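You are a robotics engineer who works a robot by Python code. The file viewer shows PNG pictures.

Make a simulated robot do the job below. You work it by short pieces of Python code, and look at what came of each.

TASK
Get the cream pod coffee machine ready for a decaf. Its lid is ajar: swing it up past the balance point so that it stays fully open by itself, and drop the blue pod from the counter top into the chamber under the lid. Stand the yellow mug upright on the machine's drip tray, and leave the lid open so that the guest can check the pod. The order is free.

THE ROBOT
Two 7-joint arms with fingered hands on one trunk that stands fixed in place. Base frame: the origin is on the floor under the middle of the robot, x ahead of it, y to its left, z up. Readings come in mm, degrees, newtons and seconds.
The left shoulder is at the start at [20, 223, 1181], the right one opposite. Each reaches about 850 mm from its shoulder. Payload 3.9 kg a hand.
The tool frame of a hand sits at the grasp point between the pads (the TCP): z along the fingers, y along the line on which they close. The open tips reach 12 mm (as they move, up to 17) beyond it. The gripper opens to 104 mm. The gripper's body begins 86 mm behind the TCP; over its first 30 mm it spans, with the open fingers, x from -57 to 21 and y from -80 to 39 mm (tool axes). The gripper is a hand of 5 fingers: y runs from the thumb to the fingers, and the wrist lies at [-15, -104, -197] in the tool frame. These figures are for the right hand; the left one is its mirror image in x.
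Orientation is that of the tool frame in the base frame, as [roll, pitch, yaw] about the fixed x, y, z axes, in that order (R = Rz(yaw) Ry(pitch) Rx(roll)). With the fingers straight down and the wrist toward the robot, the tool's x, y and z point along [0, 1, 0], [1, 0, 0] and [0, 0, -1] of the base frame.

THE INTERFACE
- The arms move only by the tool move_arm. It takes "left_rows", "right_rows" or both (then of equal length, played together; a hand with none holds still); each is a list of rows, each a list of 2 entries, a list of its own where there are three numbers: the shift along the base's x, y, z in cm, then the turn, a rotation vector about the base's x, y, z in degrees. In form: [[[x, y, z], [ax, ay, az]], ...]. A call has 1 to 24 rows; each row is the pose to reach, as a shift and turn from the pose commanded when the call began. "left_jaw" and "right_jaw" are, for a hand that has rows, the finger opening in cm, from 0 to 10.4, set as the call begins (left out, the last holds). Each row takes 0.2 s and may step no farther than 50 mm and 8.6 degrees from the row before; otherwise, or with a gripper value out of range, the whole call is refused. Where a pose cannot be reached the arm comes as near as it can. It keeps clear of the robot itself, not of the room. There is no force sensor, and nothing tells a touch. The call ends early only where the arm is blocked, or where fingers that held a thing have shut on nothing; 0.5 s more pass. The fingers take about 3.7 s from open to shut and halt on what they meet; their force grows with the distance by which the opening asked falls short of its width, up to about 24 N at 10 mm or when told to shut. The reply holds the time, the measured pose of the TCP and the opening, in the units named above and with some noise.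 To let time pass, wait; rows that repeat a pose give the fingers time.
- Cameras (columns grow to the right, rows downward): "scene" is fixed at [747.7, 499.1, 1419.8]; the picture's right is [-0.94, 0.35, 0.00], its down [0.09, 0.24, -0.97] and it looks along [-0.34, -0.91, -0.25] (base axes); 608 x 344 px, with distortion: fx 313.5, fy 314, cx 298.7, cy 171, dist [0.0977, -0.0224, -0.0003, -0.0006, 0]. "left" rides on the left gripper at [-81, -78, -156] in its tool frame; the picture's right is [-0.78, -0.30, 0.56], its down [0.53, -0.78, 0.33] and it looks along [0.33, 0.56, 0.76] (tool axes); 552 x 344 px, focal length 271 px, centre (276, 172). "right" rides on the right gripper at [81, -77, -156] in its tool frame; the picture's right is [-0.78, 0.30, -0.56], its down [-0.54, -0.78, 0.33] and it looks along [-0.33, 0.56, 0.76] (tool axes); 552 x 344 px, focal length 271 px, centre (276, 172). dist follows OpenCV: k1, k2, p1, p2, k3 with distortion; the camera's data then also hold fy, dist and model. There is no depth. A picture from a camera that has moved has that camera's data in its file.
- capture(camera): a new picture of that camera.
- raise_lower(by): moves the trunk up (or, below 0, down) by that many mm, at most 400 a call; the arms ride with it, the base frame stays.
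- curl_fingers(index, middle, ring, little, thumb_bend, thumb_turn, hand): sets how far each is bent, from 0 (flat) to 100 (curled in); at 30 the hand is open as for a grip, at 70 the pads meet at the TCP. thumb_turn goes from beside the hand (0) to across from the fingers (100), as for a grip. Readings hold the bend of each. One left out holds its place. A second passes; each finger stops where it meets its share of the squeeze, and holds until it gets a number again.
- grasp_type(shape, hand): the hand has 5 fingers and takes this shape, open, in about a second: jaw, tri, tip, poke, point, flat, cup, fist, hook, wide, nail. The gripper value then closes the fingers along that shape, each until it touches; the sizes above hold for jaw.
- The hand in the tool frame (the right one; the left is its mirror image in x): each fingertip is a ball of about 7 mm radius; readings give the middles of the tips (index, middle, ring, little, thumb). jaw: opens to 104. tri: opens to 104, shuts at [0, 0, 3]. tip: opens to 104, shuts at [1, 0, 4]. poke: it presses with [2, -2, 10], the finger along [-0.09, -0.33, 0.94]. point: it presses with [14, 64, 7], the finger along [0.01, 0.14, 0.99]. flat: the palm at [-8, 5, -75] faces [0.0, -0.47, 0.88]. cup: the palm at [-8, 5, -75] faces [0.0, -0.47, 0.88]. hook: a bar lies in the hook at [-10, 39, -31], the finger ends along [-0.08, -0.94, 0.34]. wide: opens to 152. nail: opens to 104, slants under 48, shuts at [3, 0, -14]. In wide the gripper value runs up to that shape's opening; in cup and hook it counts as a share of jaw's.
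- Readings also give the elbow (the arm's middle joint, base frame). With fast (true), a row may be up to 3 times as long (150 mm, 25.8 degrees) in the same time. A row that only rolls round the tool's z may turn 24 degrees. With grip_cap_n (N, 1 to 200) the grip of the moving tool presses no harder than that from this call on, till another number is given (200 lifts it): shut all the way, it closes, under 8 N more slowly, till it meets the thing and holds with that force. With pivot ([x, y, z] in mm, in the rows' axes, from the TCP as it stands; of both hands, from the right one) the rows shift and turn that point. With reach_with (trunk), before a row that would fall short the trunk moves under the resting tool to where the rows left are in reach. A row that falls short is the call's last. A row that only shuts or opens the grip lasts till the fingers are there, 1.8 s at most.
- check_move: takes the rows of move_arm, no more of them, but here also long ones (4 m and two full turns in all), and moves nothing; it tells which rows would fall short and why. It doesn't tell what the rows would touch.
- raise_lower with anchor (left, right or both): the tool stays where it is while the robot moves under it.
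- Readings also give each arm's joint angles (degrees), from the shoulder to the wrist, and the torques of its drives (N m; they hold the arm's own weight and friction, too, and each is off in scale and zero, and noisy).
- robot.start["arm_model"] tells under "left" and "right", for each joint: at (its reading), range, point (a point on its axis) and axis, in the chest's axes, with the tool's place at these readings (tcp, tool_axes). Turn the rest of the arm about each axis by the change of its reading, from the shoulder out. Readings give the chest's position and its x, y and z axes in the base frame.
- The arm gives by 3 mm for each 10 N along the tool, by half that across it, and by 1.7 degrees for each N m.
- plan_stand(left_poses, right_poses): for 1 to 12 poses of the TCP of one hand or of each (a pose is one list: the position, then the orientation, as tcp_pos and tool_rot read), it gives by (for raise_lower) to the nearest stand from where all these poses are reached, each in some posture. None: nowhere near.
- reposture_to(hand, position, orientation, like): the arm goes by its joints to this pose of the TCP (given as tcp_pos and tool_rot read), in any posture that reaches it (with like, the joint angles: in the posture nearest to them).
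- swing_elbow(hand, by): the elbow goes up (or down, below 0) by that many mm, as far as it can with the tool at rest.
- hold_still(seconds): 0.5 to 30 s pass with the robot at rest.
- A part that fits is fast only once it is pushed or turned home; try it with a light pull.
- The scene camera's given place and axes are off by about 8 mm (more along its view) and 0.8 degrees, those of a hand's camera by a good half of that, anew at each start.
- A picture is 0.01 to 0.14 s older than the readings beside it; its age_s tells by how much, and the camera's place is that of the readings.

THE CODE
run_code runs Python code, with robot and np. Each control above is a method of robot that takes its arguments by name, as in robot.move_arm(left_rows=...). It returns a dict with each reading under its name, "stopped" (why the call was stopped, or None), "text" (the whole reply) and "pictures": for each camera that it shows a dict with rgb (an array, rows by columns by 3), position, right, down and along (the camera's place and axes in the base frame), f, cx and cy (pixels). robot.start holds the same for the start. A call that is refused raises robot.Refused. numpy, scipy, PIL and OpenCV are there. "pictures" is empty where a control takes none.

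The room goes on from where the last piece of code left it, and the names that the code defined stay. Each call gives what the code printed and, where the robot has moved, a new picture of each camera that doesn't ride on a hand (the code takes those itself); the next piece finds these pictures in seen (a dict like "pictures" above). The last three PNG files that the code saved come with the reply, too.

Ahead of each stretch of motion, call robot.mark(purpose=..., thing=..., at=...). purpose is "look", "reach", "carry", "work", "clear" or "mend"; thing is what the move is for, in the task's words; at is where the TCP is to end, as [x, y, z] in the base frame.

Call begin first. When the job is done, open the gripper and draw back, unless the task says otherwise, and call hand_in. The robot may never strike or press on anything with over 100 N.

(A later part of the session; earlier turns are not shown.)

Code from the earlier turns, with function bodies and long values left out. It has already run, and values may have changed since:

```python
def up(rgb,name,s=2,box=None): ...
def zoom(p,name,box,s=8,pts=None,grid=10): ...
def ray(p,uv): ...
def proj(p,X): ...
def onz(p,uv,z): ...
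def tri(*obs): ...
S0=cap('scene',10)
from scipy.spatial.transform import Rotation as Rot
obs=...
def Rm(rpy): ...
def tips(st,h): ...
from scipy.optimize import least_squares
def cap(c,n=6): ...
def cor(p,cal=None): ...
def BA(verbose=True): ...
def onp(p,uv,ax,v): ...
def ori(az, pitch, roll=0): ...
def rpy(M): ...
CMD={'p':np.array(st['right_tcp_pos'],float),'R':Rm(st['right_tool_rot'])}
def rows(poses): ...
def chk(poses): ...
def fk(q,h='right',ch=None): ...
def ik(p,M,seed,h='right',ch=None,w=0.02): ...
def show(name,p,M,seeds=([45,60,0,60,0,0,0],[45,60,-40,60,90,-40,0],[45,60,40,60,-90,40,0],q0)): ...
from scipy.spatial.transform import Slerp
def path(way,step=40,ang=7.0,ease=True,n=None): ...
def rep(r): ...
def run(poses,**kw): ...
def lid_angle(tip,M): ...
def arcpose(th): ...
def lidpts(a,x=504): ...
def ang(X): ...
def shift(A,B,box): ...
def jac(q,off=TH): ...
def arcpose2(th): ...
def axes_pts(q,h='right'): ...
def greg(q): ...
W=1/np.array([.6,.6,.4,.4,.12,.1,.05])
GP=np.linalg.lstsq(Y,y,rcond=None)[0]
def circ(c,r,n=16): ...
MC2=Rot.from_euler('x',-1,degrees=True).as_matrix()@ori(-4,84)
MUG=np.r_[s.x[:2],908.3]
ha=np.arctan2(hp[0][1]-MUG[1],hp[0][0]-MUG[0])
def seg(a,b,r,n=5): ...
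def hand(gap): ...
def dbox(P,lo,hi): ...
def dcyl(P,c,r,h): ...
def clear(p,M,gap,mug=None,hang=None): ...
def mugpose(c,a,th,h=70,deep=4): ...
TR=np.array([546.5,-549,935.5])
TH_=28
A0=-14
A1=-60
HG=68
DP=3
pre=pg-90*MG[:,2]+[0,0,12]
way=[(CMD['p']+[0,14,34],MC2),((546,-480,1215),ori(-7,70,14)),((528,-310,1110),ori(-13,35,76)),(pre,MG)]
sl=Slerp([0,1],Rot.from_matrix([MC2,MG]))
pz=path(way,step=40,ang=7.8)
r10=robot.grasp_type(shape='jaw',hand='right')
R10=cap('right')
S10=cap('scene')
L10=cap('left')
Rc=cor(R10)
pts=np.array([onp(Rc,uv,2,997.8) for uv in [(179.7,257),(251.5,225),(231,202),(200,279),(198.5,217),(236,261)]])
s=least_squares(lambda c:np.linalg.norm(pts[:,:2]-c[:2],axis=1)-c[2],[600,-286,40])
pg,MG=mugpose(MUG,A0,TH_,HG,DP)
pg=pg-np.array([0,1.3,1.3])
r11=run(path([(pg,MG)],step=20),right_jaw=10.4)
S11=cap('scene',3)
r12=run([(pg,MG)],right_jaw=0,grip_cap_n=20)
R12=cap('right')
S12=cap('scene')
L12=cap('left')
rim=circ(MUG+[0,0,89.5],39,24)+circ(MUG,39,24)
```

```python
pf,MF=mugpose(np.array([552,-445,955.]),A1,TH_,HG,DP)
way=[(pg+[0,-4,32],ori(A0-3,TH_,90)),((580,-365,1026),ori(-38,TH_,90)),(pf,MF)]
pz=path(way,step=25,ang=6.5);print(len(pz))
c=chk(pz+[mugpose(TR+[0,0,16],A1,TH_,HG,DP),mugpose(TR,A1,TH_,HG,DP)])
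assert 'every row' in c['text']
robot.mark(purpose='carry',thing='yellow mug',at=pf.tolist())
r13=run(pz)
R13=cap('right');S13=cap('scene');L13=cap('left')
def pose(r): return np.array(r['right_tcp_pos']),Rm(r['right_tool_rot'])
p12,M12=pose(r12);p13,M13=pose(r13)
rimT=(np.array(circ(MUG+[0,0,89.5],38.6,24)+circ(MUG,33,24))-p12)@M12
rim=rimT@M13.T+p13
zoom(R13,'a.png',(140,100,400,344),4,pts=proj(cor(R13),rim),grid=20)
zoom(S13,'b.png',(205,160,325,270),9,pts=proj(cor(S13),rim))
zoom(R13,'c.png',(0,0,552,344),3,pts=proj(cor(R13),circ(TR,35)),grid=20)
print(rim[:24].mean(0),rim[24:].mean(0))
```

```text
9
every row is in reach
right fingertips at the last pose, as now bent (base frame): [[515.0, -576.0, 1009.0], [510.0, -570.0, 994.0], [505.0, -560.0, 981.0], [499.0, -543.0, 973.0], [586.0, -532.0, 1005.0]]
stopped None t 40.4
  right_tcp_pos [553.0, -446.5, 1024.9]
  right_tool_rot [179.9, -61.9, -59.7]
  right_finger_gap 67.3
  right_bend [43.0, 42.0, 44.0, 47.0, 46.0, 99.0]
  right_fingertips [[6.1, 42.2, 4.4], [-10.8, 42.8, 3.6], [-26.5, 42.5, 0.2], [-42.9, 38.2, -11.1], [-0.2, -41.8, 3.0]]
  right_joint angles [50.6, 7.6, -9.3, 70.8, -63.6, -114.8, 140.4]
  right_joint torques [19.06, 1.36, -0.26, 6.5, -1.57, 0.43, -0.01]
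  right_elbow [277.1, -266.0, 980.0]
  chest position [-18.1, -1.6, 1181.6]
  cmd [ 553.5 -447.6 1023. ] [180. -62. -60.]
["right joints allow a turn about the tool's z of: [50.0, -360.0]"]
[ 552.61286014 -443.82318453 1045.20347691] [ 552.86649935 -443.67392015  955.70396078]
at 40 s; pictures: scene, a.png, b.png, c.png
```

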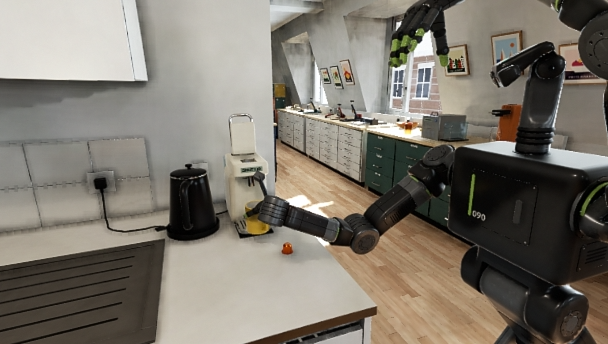

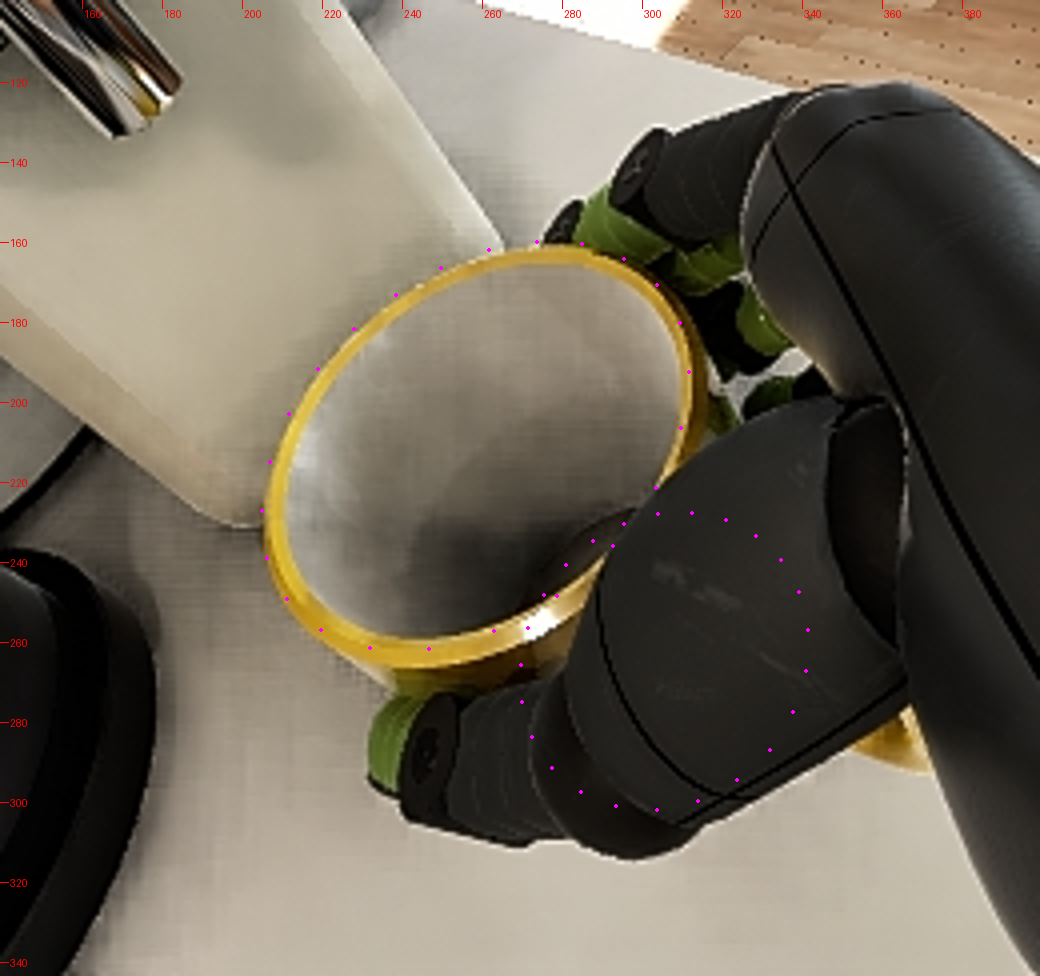

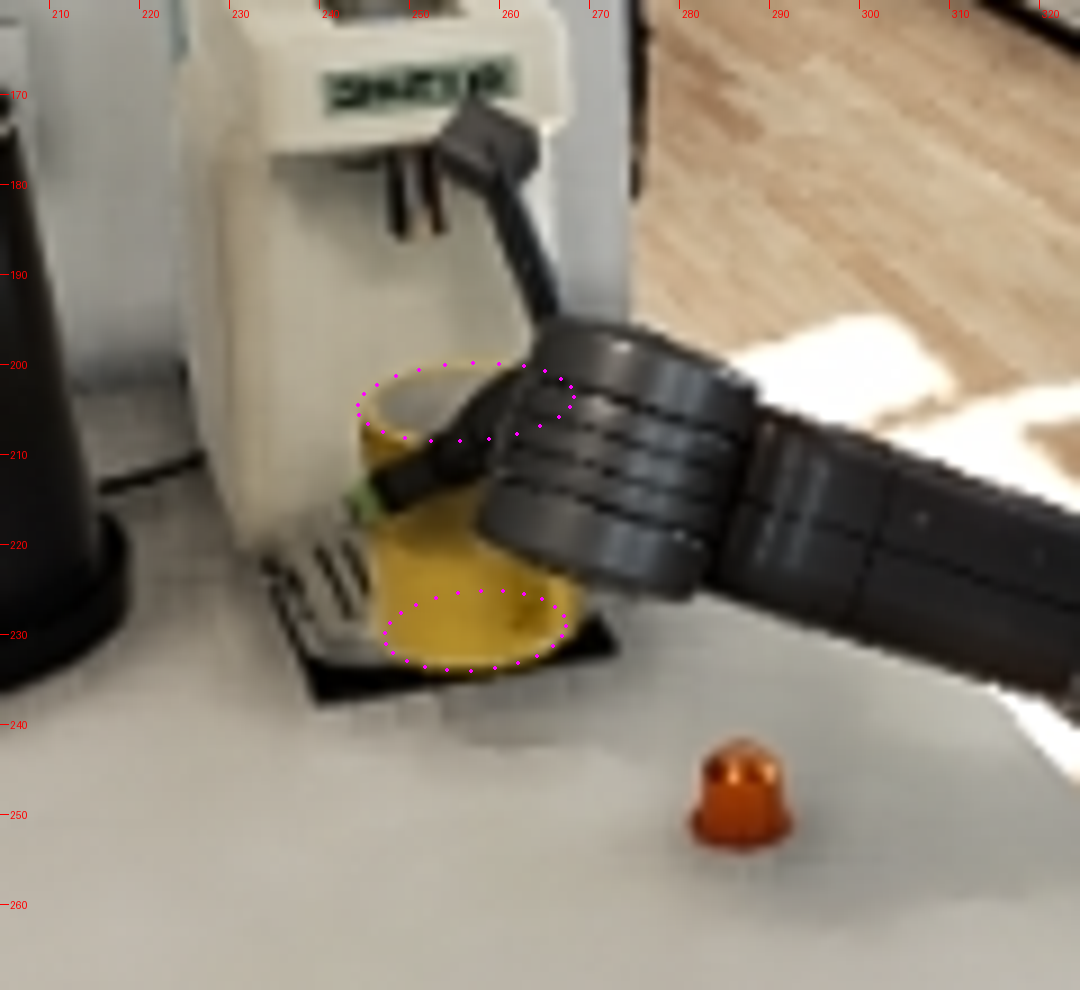

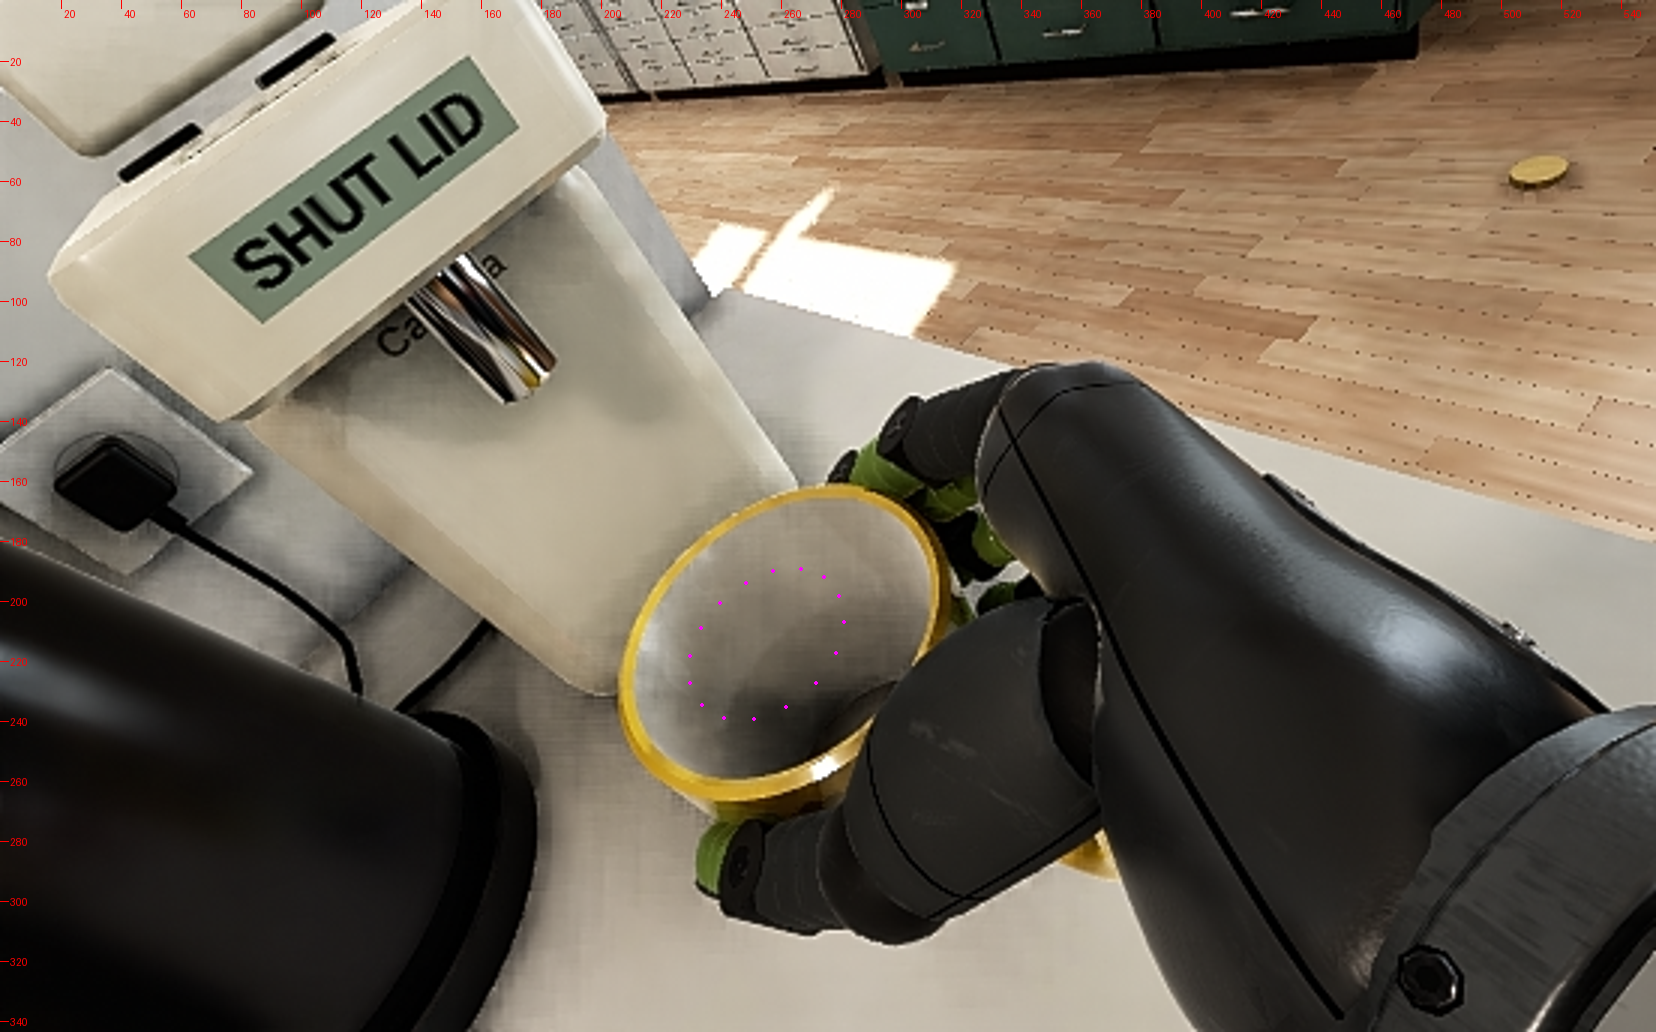

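```python
pt=pf+np.array([-6.6,-106.0,-21.6])
robot.mark(purpose='carry',thing='yellow mug',at=pt.tolist())
pz=[(pf+np.array(v),MF) for v in [(-1,-14,-0.5),(-2.5,-40,-2),(-4.2,-67,-4),(-5.6,-90,-6.5),(-6.4,-103,-10.5),(-6.6,-106,-15.5),(-6.6,-106,-19),(-6.6,-106,-21.6)]]
r14=run(pz)
R14=cap('right');S14=cap('scene')
p14,M14=pose(r14);rim=rimT@M14.T+p14
print(rim[:24].mean(0),rim[24:].mean(0))
for r in (r12,r13,r14):
    q=r['right_joint angles'];e=np.array(r['right_joint torques'])-greg(q)@GP; print(e.round(2),(-np.linalg.lstsq(jac(q,np.zeros(3))*W[:,None],e*W,rcond=None)[0]).round(1))
zoom(R14,'a.png',(140,100,400,344),4,pts=proj(cor(R14),rim),grid=20)
zoom(S14,'b.png',(205,160,325,270),9,pts=proj(cor(S14),rim))
```

```text
stopped None t 42.3
  right_tcp_pos [547.1, -552.3, 1004.1]
  right_tool_rot [179.8, -62.1, -59.7]
  right_finger_gap 66.6
  right_bend [43.0, 42.0, 44.0, 47.0, 47.0, 99.0]
  right_fingertips [[6.1, 42.2, 4.4], [-10.8, 42.8, 3.6], [-26.5, 42.5, 0.2], [-42.9, 38.2, -11.1], [1.3, -40.9, 3.7]]
  right_joint angles [48.7, 13.0, 2.9, 67.2, -63.3, -100.5, 139.8]
  right_joint torques [15.48, 2.47, 0.0, 5.28, -0.43, -0.13, -0.16]
  right_elbow [266.0, -298.0, 975.6]
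  chest position [-19.7, -1.7, 1181.7]
  cmd [ 546.9 -553.6 1001.4] [180. -62. -60.]
["right joints allow a turn about the tool's z of: [70.0, -360.0]"]
[ 546.69565098 -549.55300675 1024.39376562] [ 547.04358745 -549.71094021  934.89458128]
[ 0.71 -0.66 -0.49  0.3  -0.23 -0.14  0.  ] [ 2.5 -1.1 -1.3]
[ 1.71 -0.14 -0.86  1.18 -0.7   0.06  0.04] [ 1.1 -2.1 -3.8]
[-1.46 -1.22  0.01 -0.51  0.52 -0.51 -0.11] [ 1.1 -2.1  2.4]
at 42 s; pictures: scene, a.png, b.png
```

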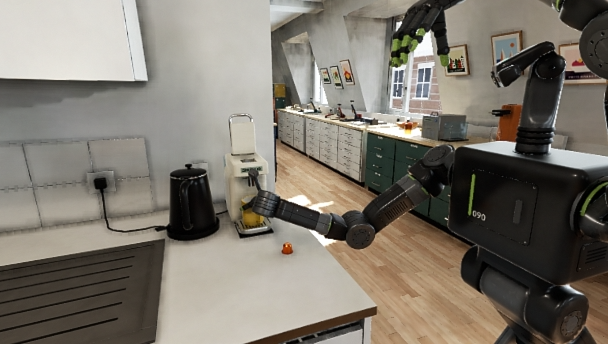

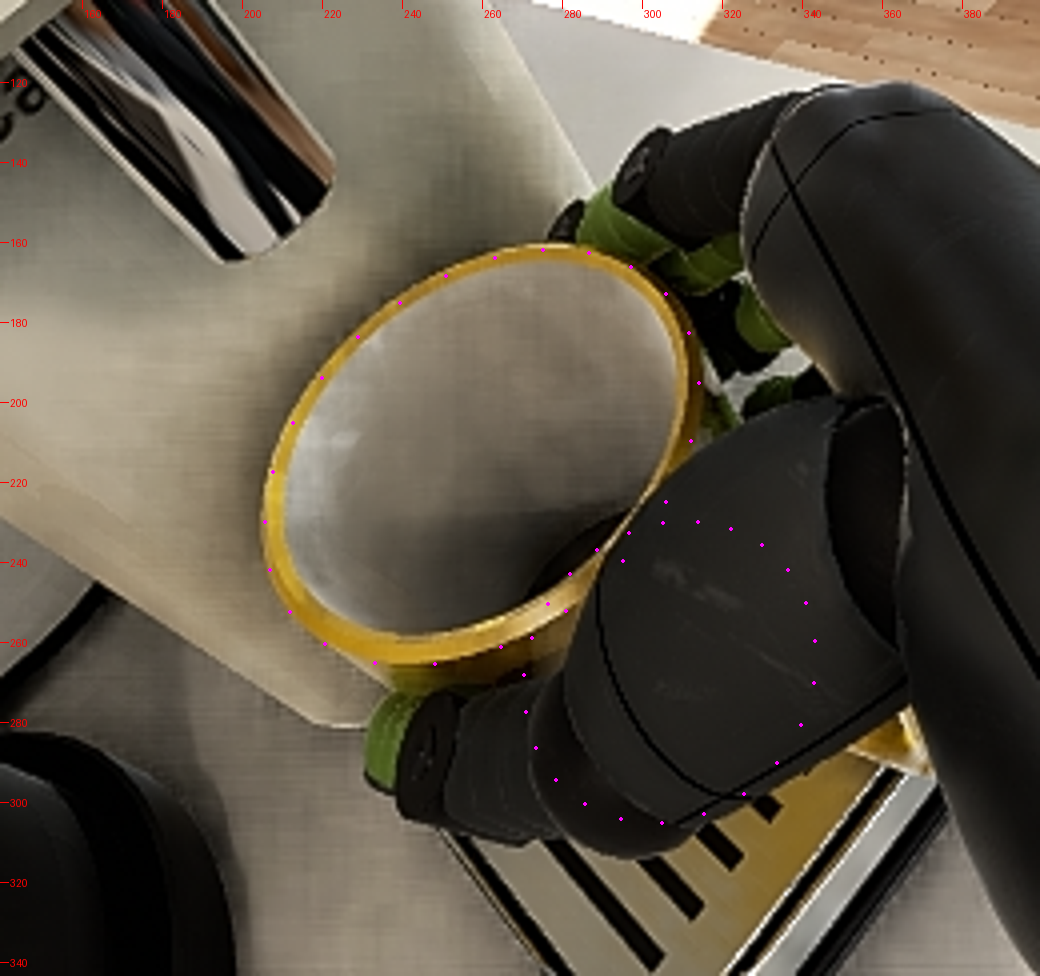

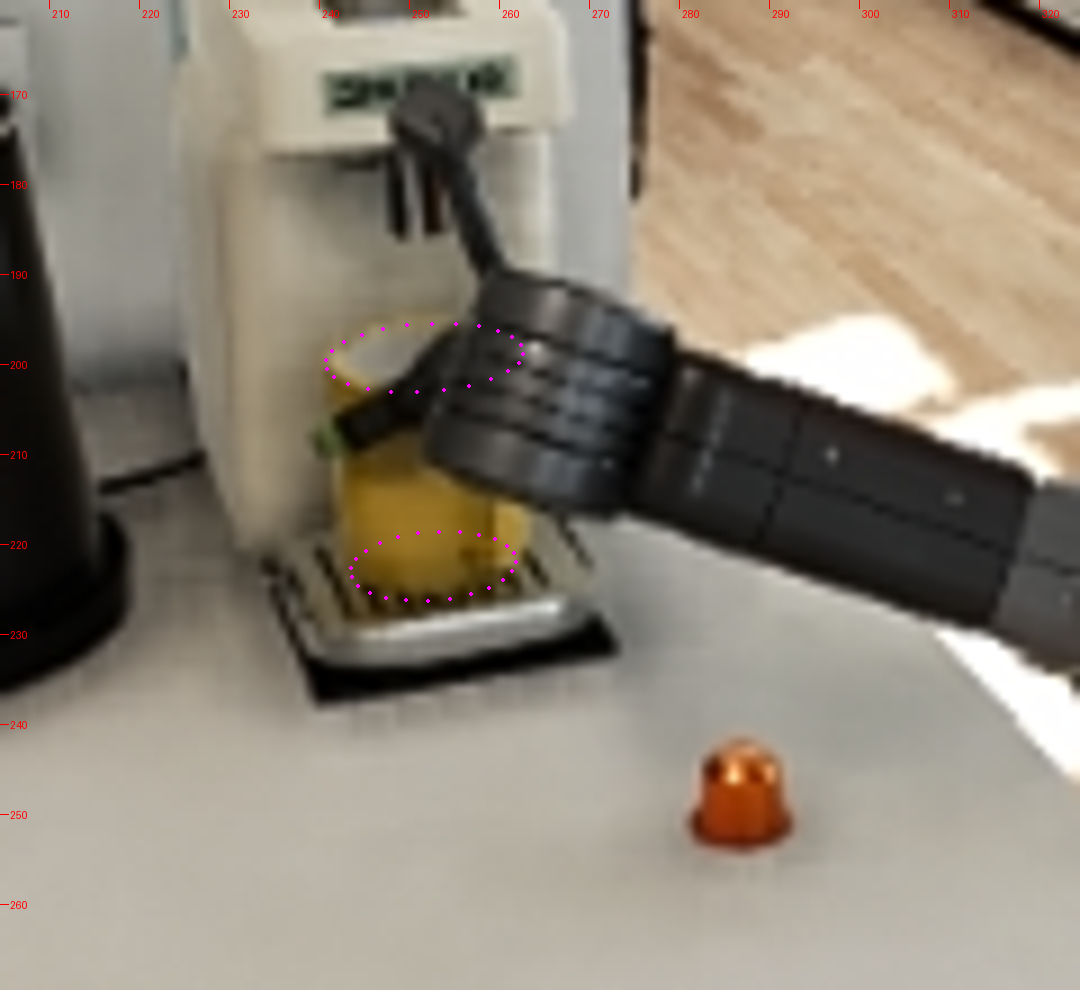

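```python
MT=np.array([546.8,-549.6,935.3]);hT=ha+np.radians(A1-A0)
end=np.array([440,-385,1110.])
way=[(pt-58*MF[:,2],MF),(end,ori(-36,26,82))]
pz=path(way,step=28)
for p,M in pz:
    c=clear(p,M,102,MT,hT);print(p.round(),sorted(c.items(),key=lambda kv:kv[1])[:3]); assert min(c.values())>0
c=chk(pz); assert 'every row' in c['text']
robot.mark(purpose='clear',thing='yellow mug',at=end.tolist())
r15=run([(pt,MF)],right_jaw=10.2)
assert r15['right_finger_gap']>90
r16=run(pz)
R16=cap('right');S16=cap('scene');L16=cap('left')
rim=circ(MT+[0,0,89.5],38.6,24)
zoom(R16,'a.png',(0,0,552,344),3,pts=proj(cor(R16),rim+lidpts(94.4,586)+lidpts(94.4,504)),grid=20)
zoom(S16,'b.png',(160,100,320,270),6)
print('head',shift(S0,S16,(228,162,270,176)),'kettle',shift(S0,S16,(163,160,220,243)),'orange',shift(S0,S16,(278,238,296,257)),'lid',shift(S10,S16,(224,108,260,152)))
```

```text
[ 541. -544. 1007.] [('mug', 3.8), ('handle', 15.5), ('body', 19.1)]
[ 530. -524. 1019.] [('mug', 14.5), ('handle', 24.5), ('body', 38.6)]
[ 519. -505. 1031.] [('mug', 27.7), ('handle', 31.5), ('head', 56.7)]
[ 507. -486. 1043.] [('handle', 41.2), ('mug', 44.0), ('head', 57.6)]
[ 496. -468. 1055.] [('head', 56.5), ('handle', 60.4), ('mug', 62.5)]
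[ 484. -449. 1067.] [('head', 61.6), ('mug', 81.4), ('handle', 83.3)]
[ 471. -431. 1079.] [('head', 73.0), ('mug', 101.4), ('handle', 107.9)]
[ 459. -412. 1092.] [('head', 88.4), ('mug', 122.1), ('handle', 125.8)]
[ 446. -394. 1104.] [('head', 106.4), ('mug', 143.2), ('handle', 145.0)]
[ 440. -385. 1110.] [('head', 115.6), ('mug', 154.0), ('handle', 154.9)]
every row is in reach
right fingertips at the last pose, as now bent (base frame): [[423.0, -422.0, 1120.0], [415.0, -420.0, 1105.0], [406.0, -415.0, 1093.0], [392.0, -404.0, 1084.0], [464.0, -351.0, 1106.0]]
stopped None t 43.7
  right_tcp_pos [546.7, -551.3, 1002.8]
  right_tool_rot [179.9, -62.0, -59.8]
  right_finger_gap 96.3
  right_bend [32.0, 30.0, 31.0, 31.0, 33.0, 97.0]
  right_fingertips [[6.4, 57.0, 3.2], [-11.0, 59.3, 4.0], [-27.4, 57.9, 0.7], [-43.1, 56.3, -19.0], [0.1, -59.0, 2.3]]
  right_joint angles [48.6, 12.9, 2.9, 67.2, -63.2, -100.6, 139.9]
  right_joint torques [17.76, 3.4, -0.27, 5.94, -1.11, 0.33, -0.09]
  right_elbow [263.0, -298.2, 977.0]
  chest position [-19.5, -1.8, 1181.6]
  cmd [ 546.9 -553.6 1001.4] [180. -62. -60.]
["right joints allow a turn about the tool's z of: [70.0, -360.0]"]
stopped None t 46.4
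  right_tcp_pos [440.0, -384.3, 1113.0]
  right_tool_rot [164.5, -62.9, -18.4]
  right_finger_gap 96.1
  right_bend [32.0, 31.0, 31.0, 31.0, 33.0, 97.0]
  right_fingertips [[6.0, 58.5, 2.7], [-10.3, 58.0, 4.2], [-27.4, 57.9, 0.7], [-43.1, 56.3, -19.0], [0.1, -59.0, 2.3]]
  right_joint angles [33.7, 7.7, -11.6, 125.0, -68.0, -111.4, 96.5]
  right_joint torques [11.96, 0.83, 0.38, 2.99, -0.58, 0.91, -0.02]
  right_elbow [208.4, -263.2, 914.7]
  chest position [-20.2, -1.3, 1182.0]
  cmd [ 440. -385. 1110.] [164.1 -62.9 -18.2]
["right joints allow a turn about the tool's z of: [60.0, -110.0]"]
head (array([-0.01, -0.01], dtype=float32), 0.984) kettle (array([0.01, 0.04], dtype=float32), 1.0) orange (array([0.12, 0.02], dtype=float32), 0.989) lid (array([-0.02,  0.01], dtype=float32), 0.997)
at 46 s; pictures: scene, a.png, b.png
```

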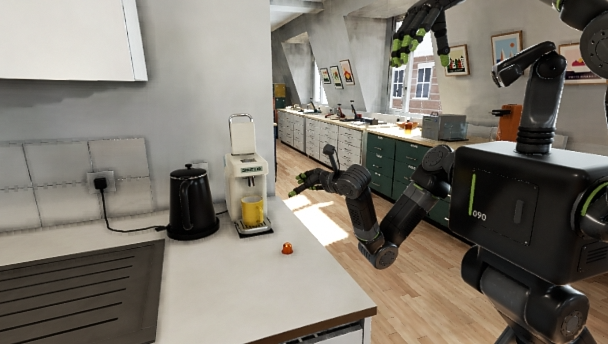

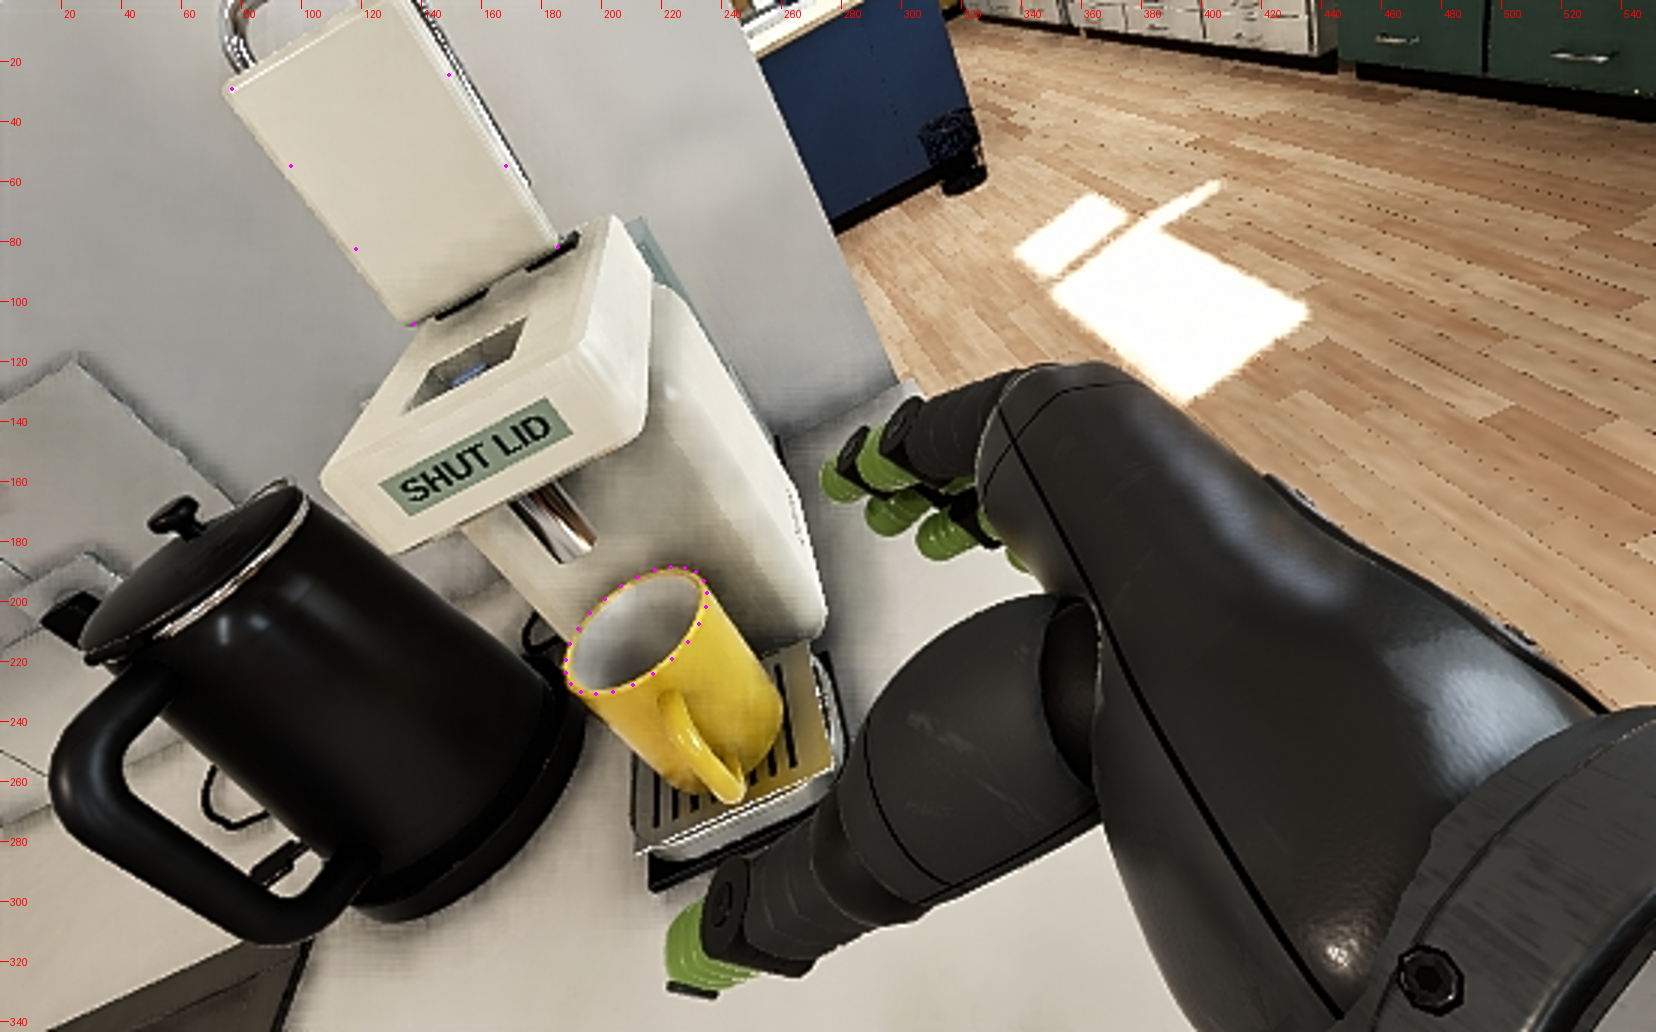

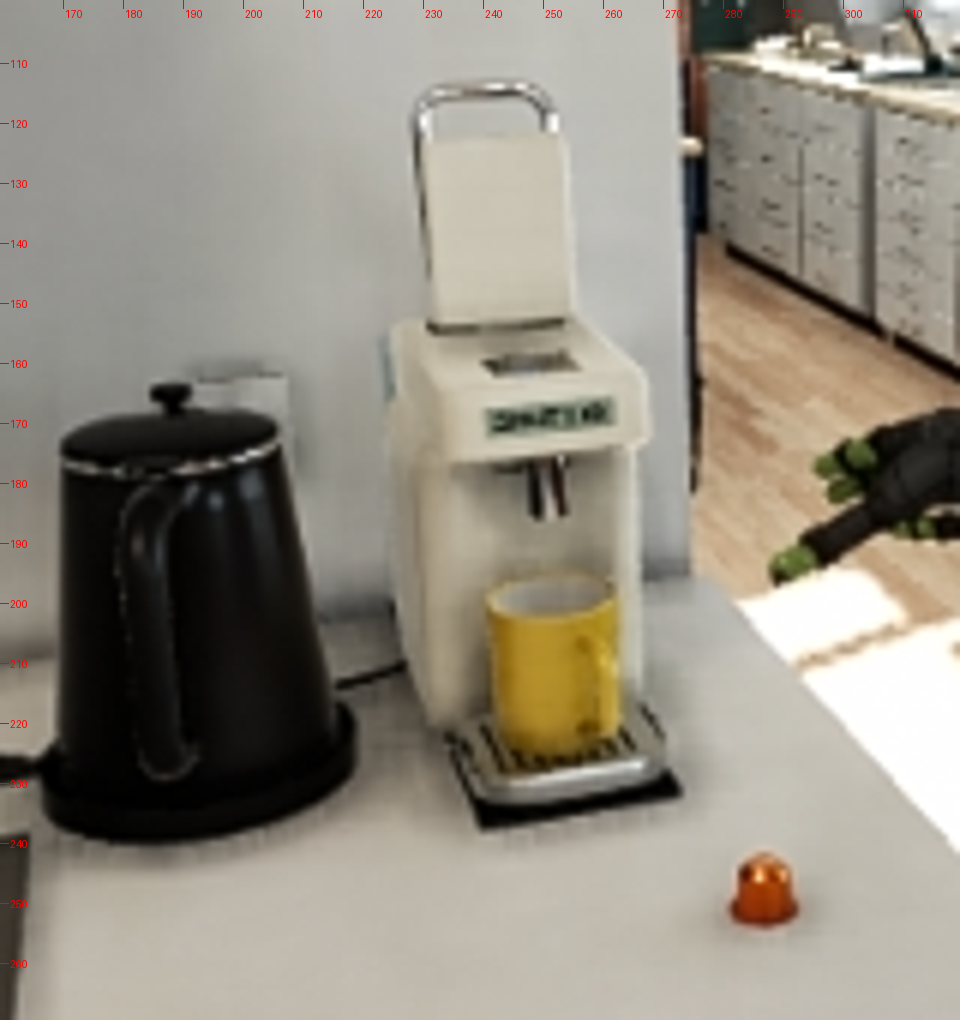

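Request:
hand_in()

```text
Handed in.
```

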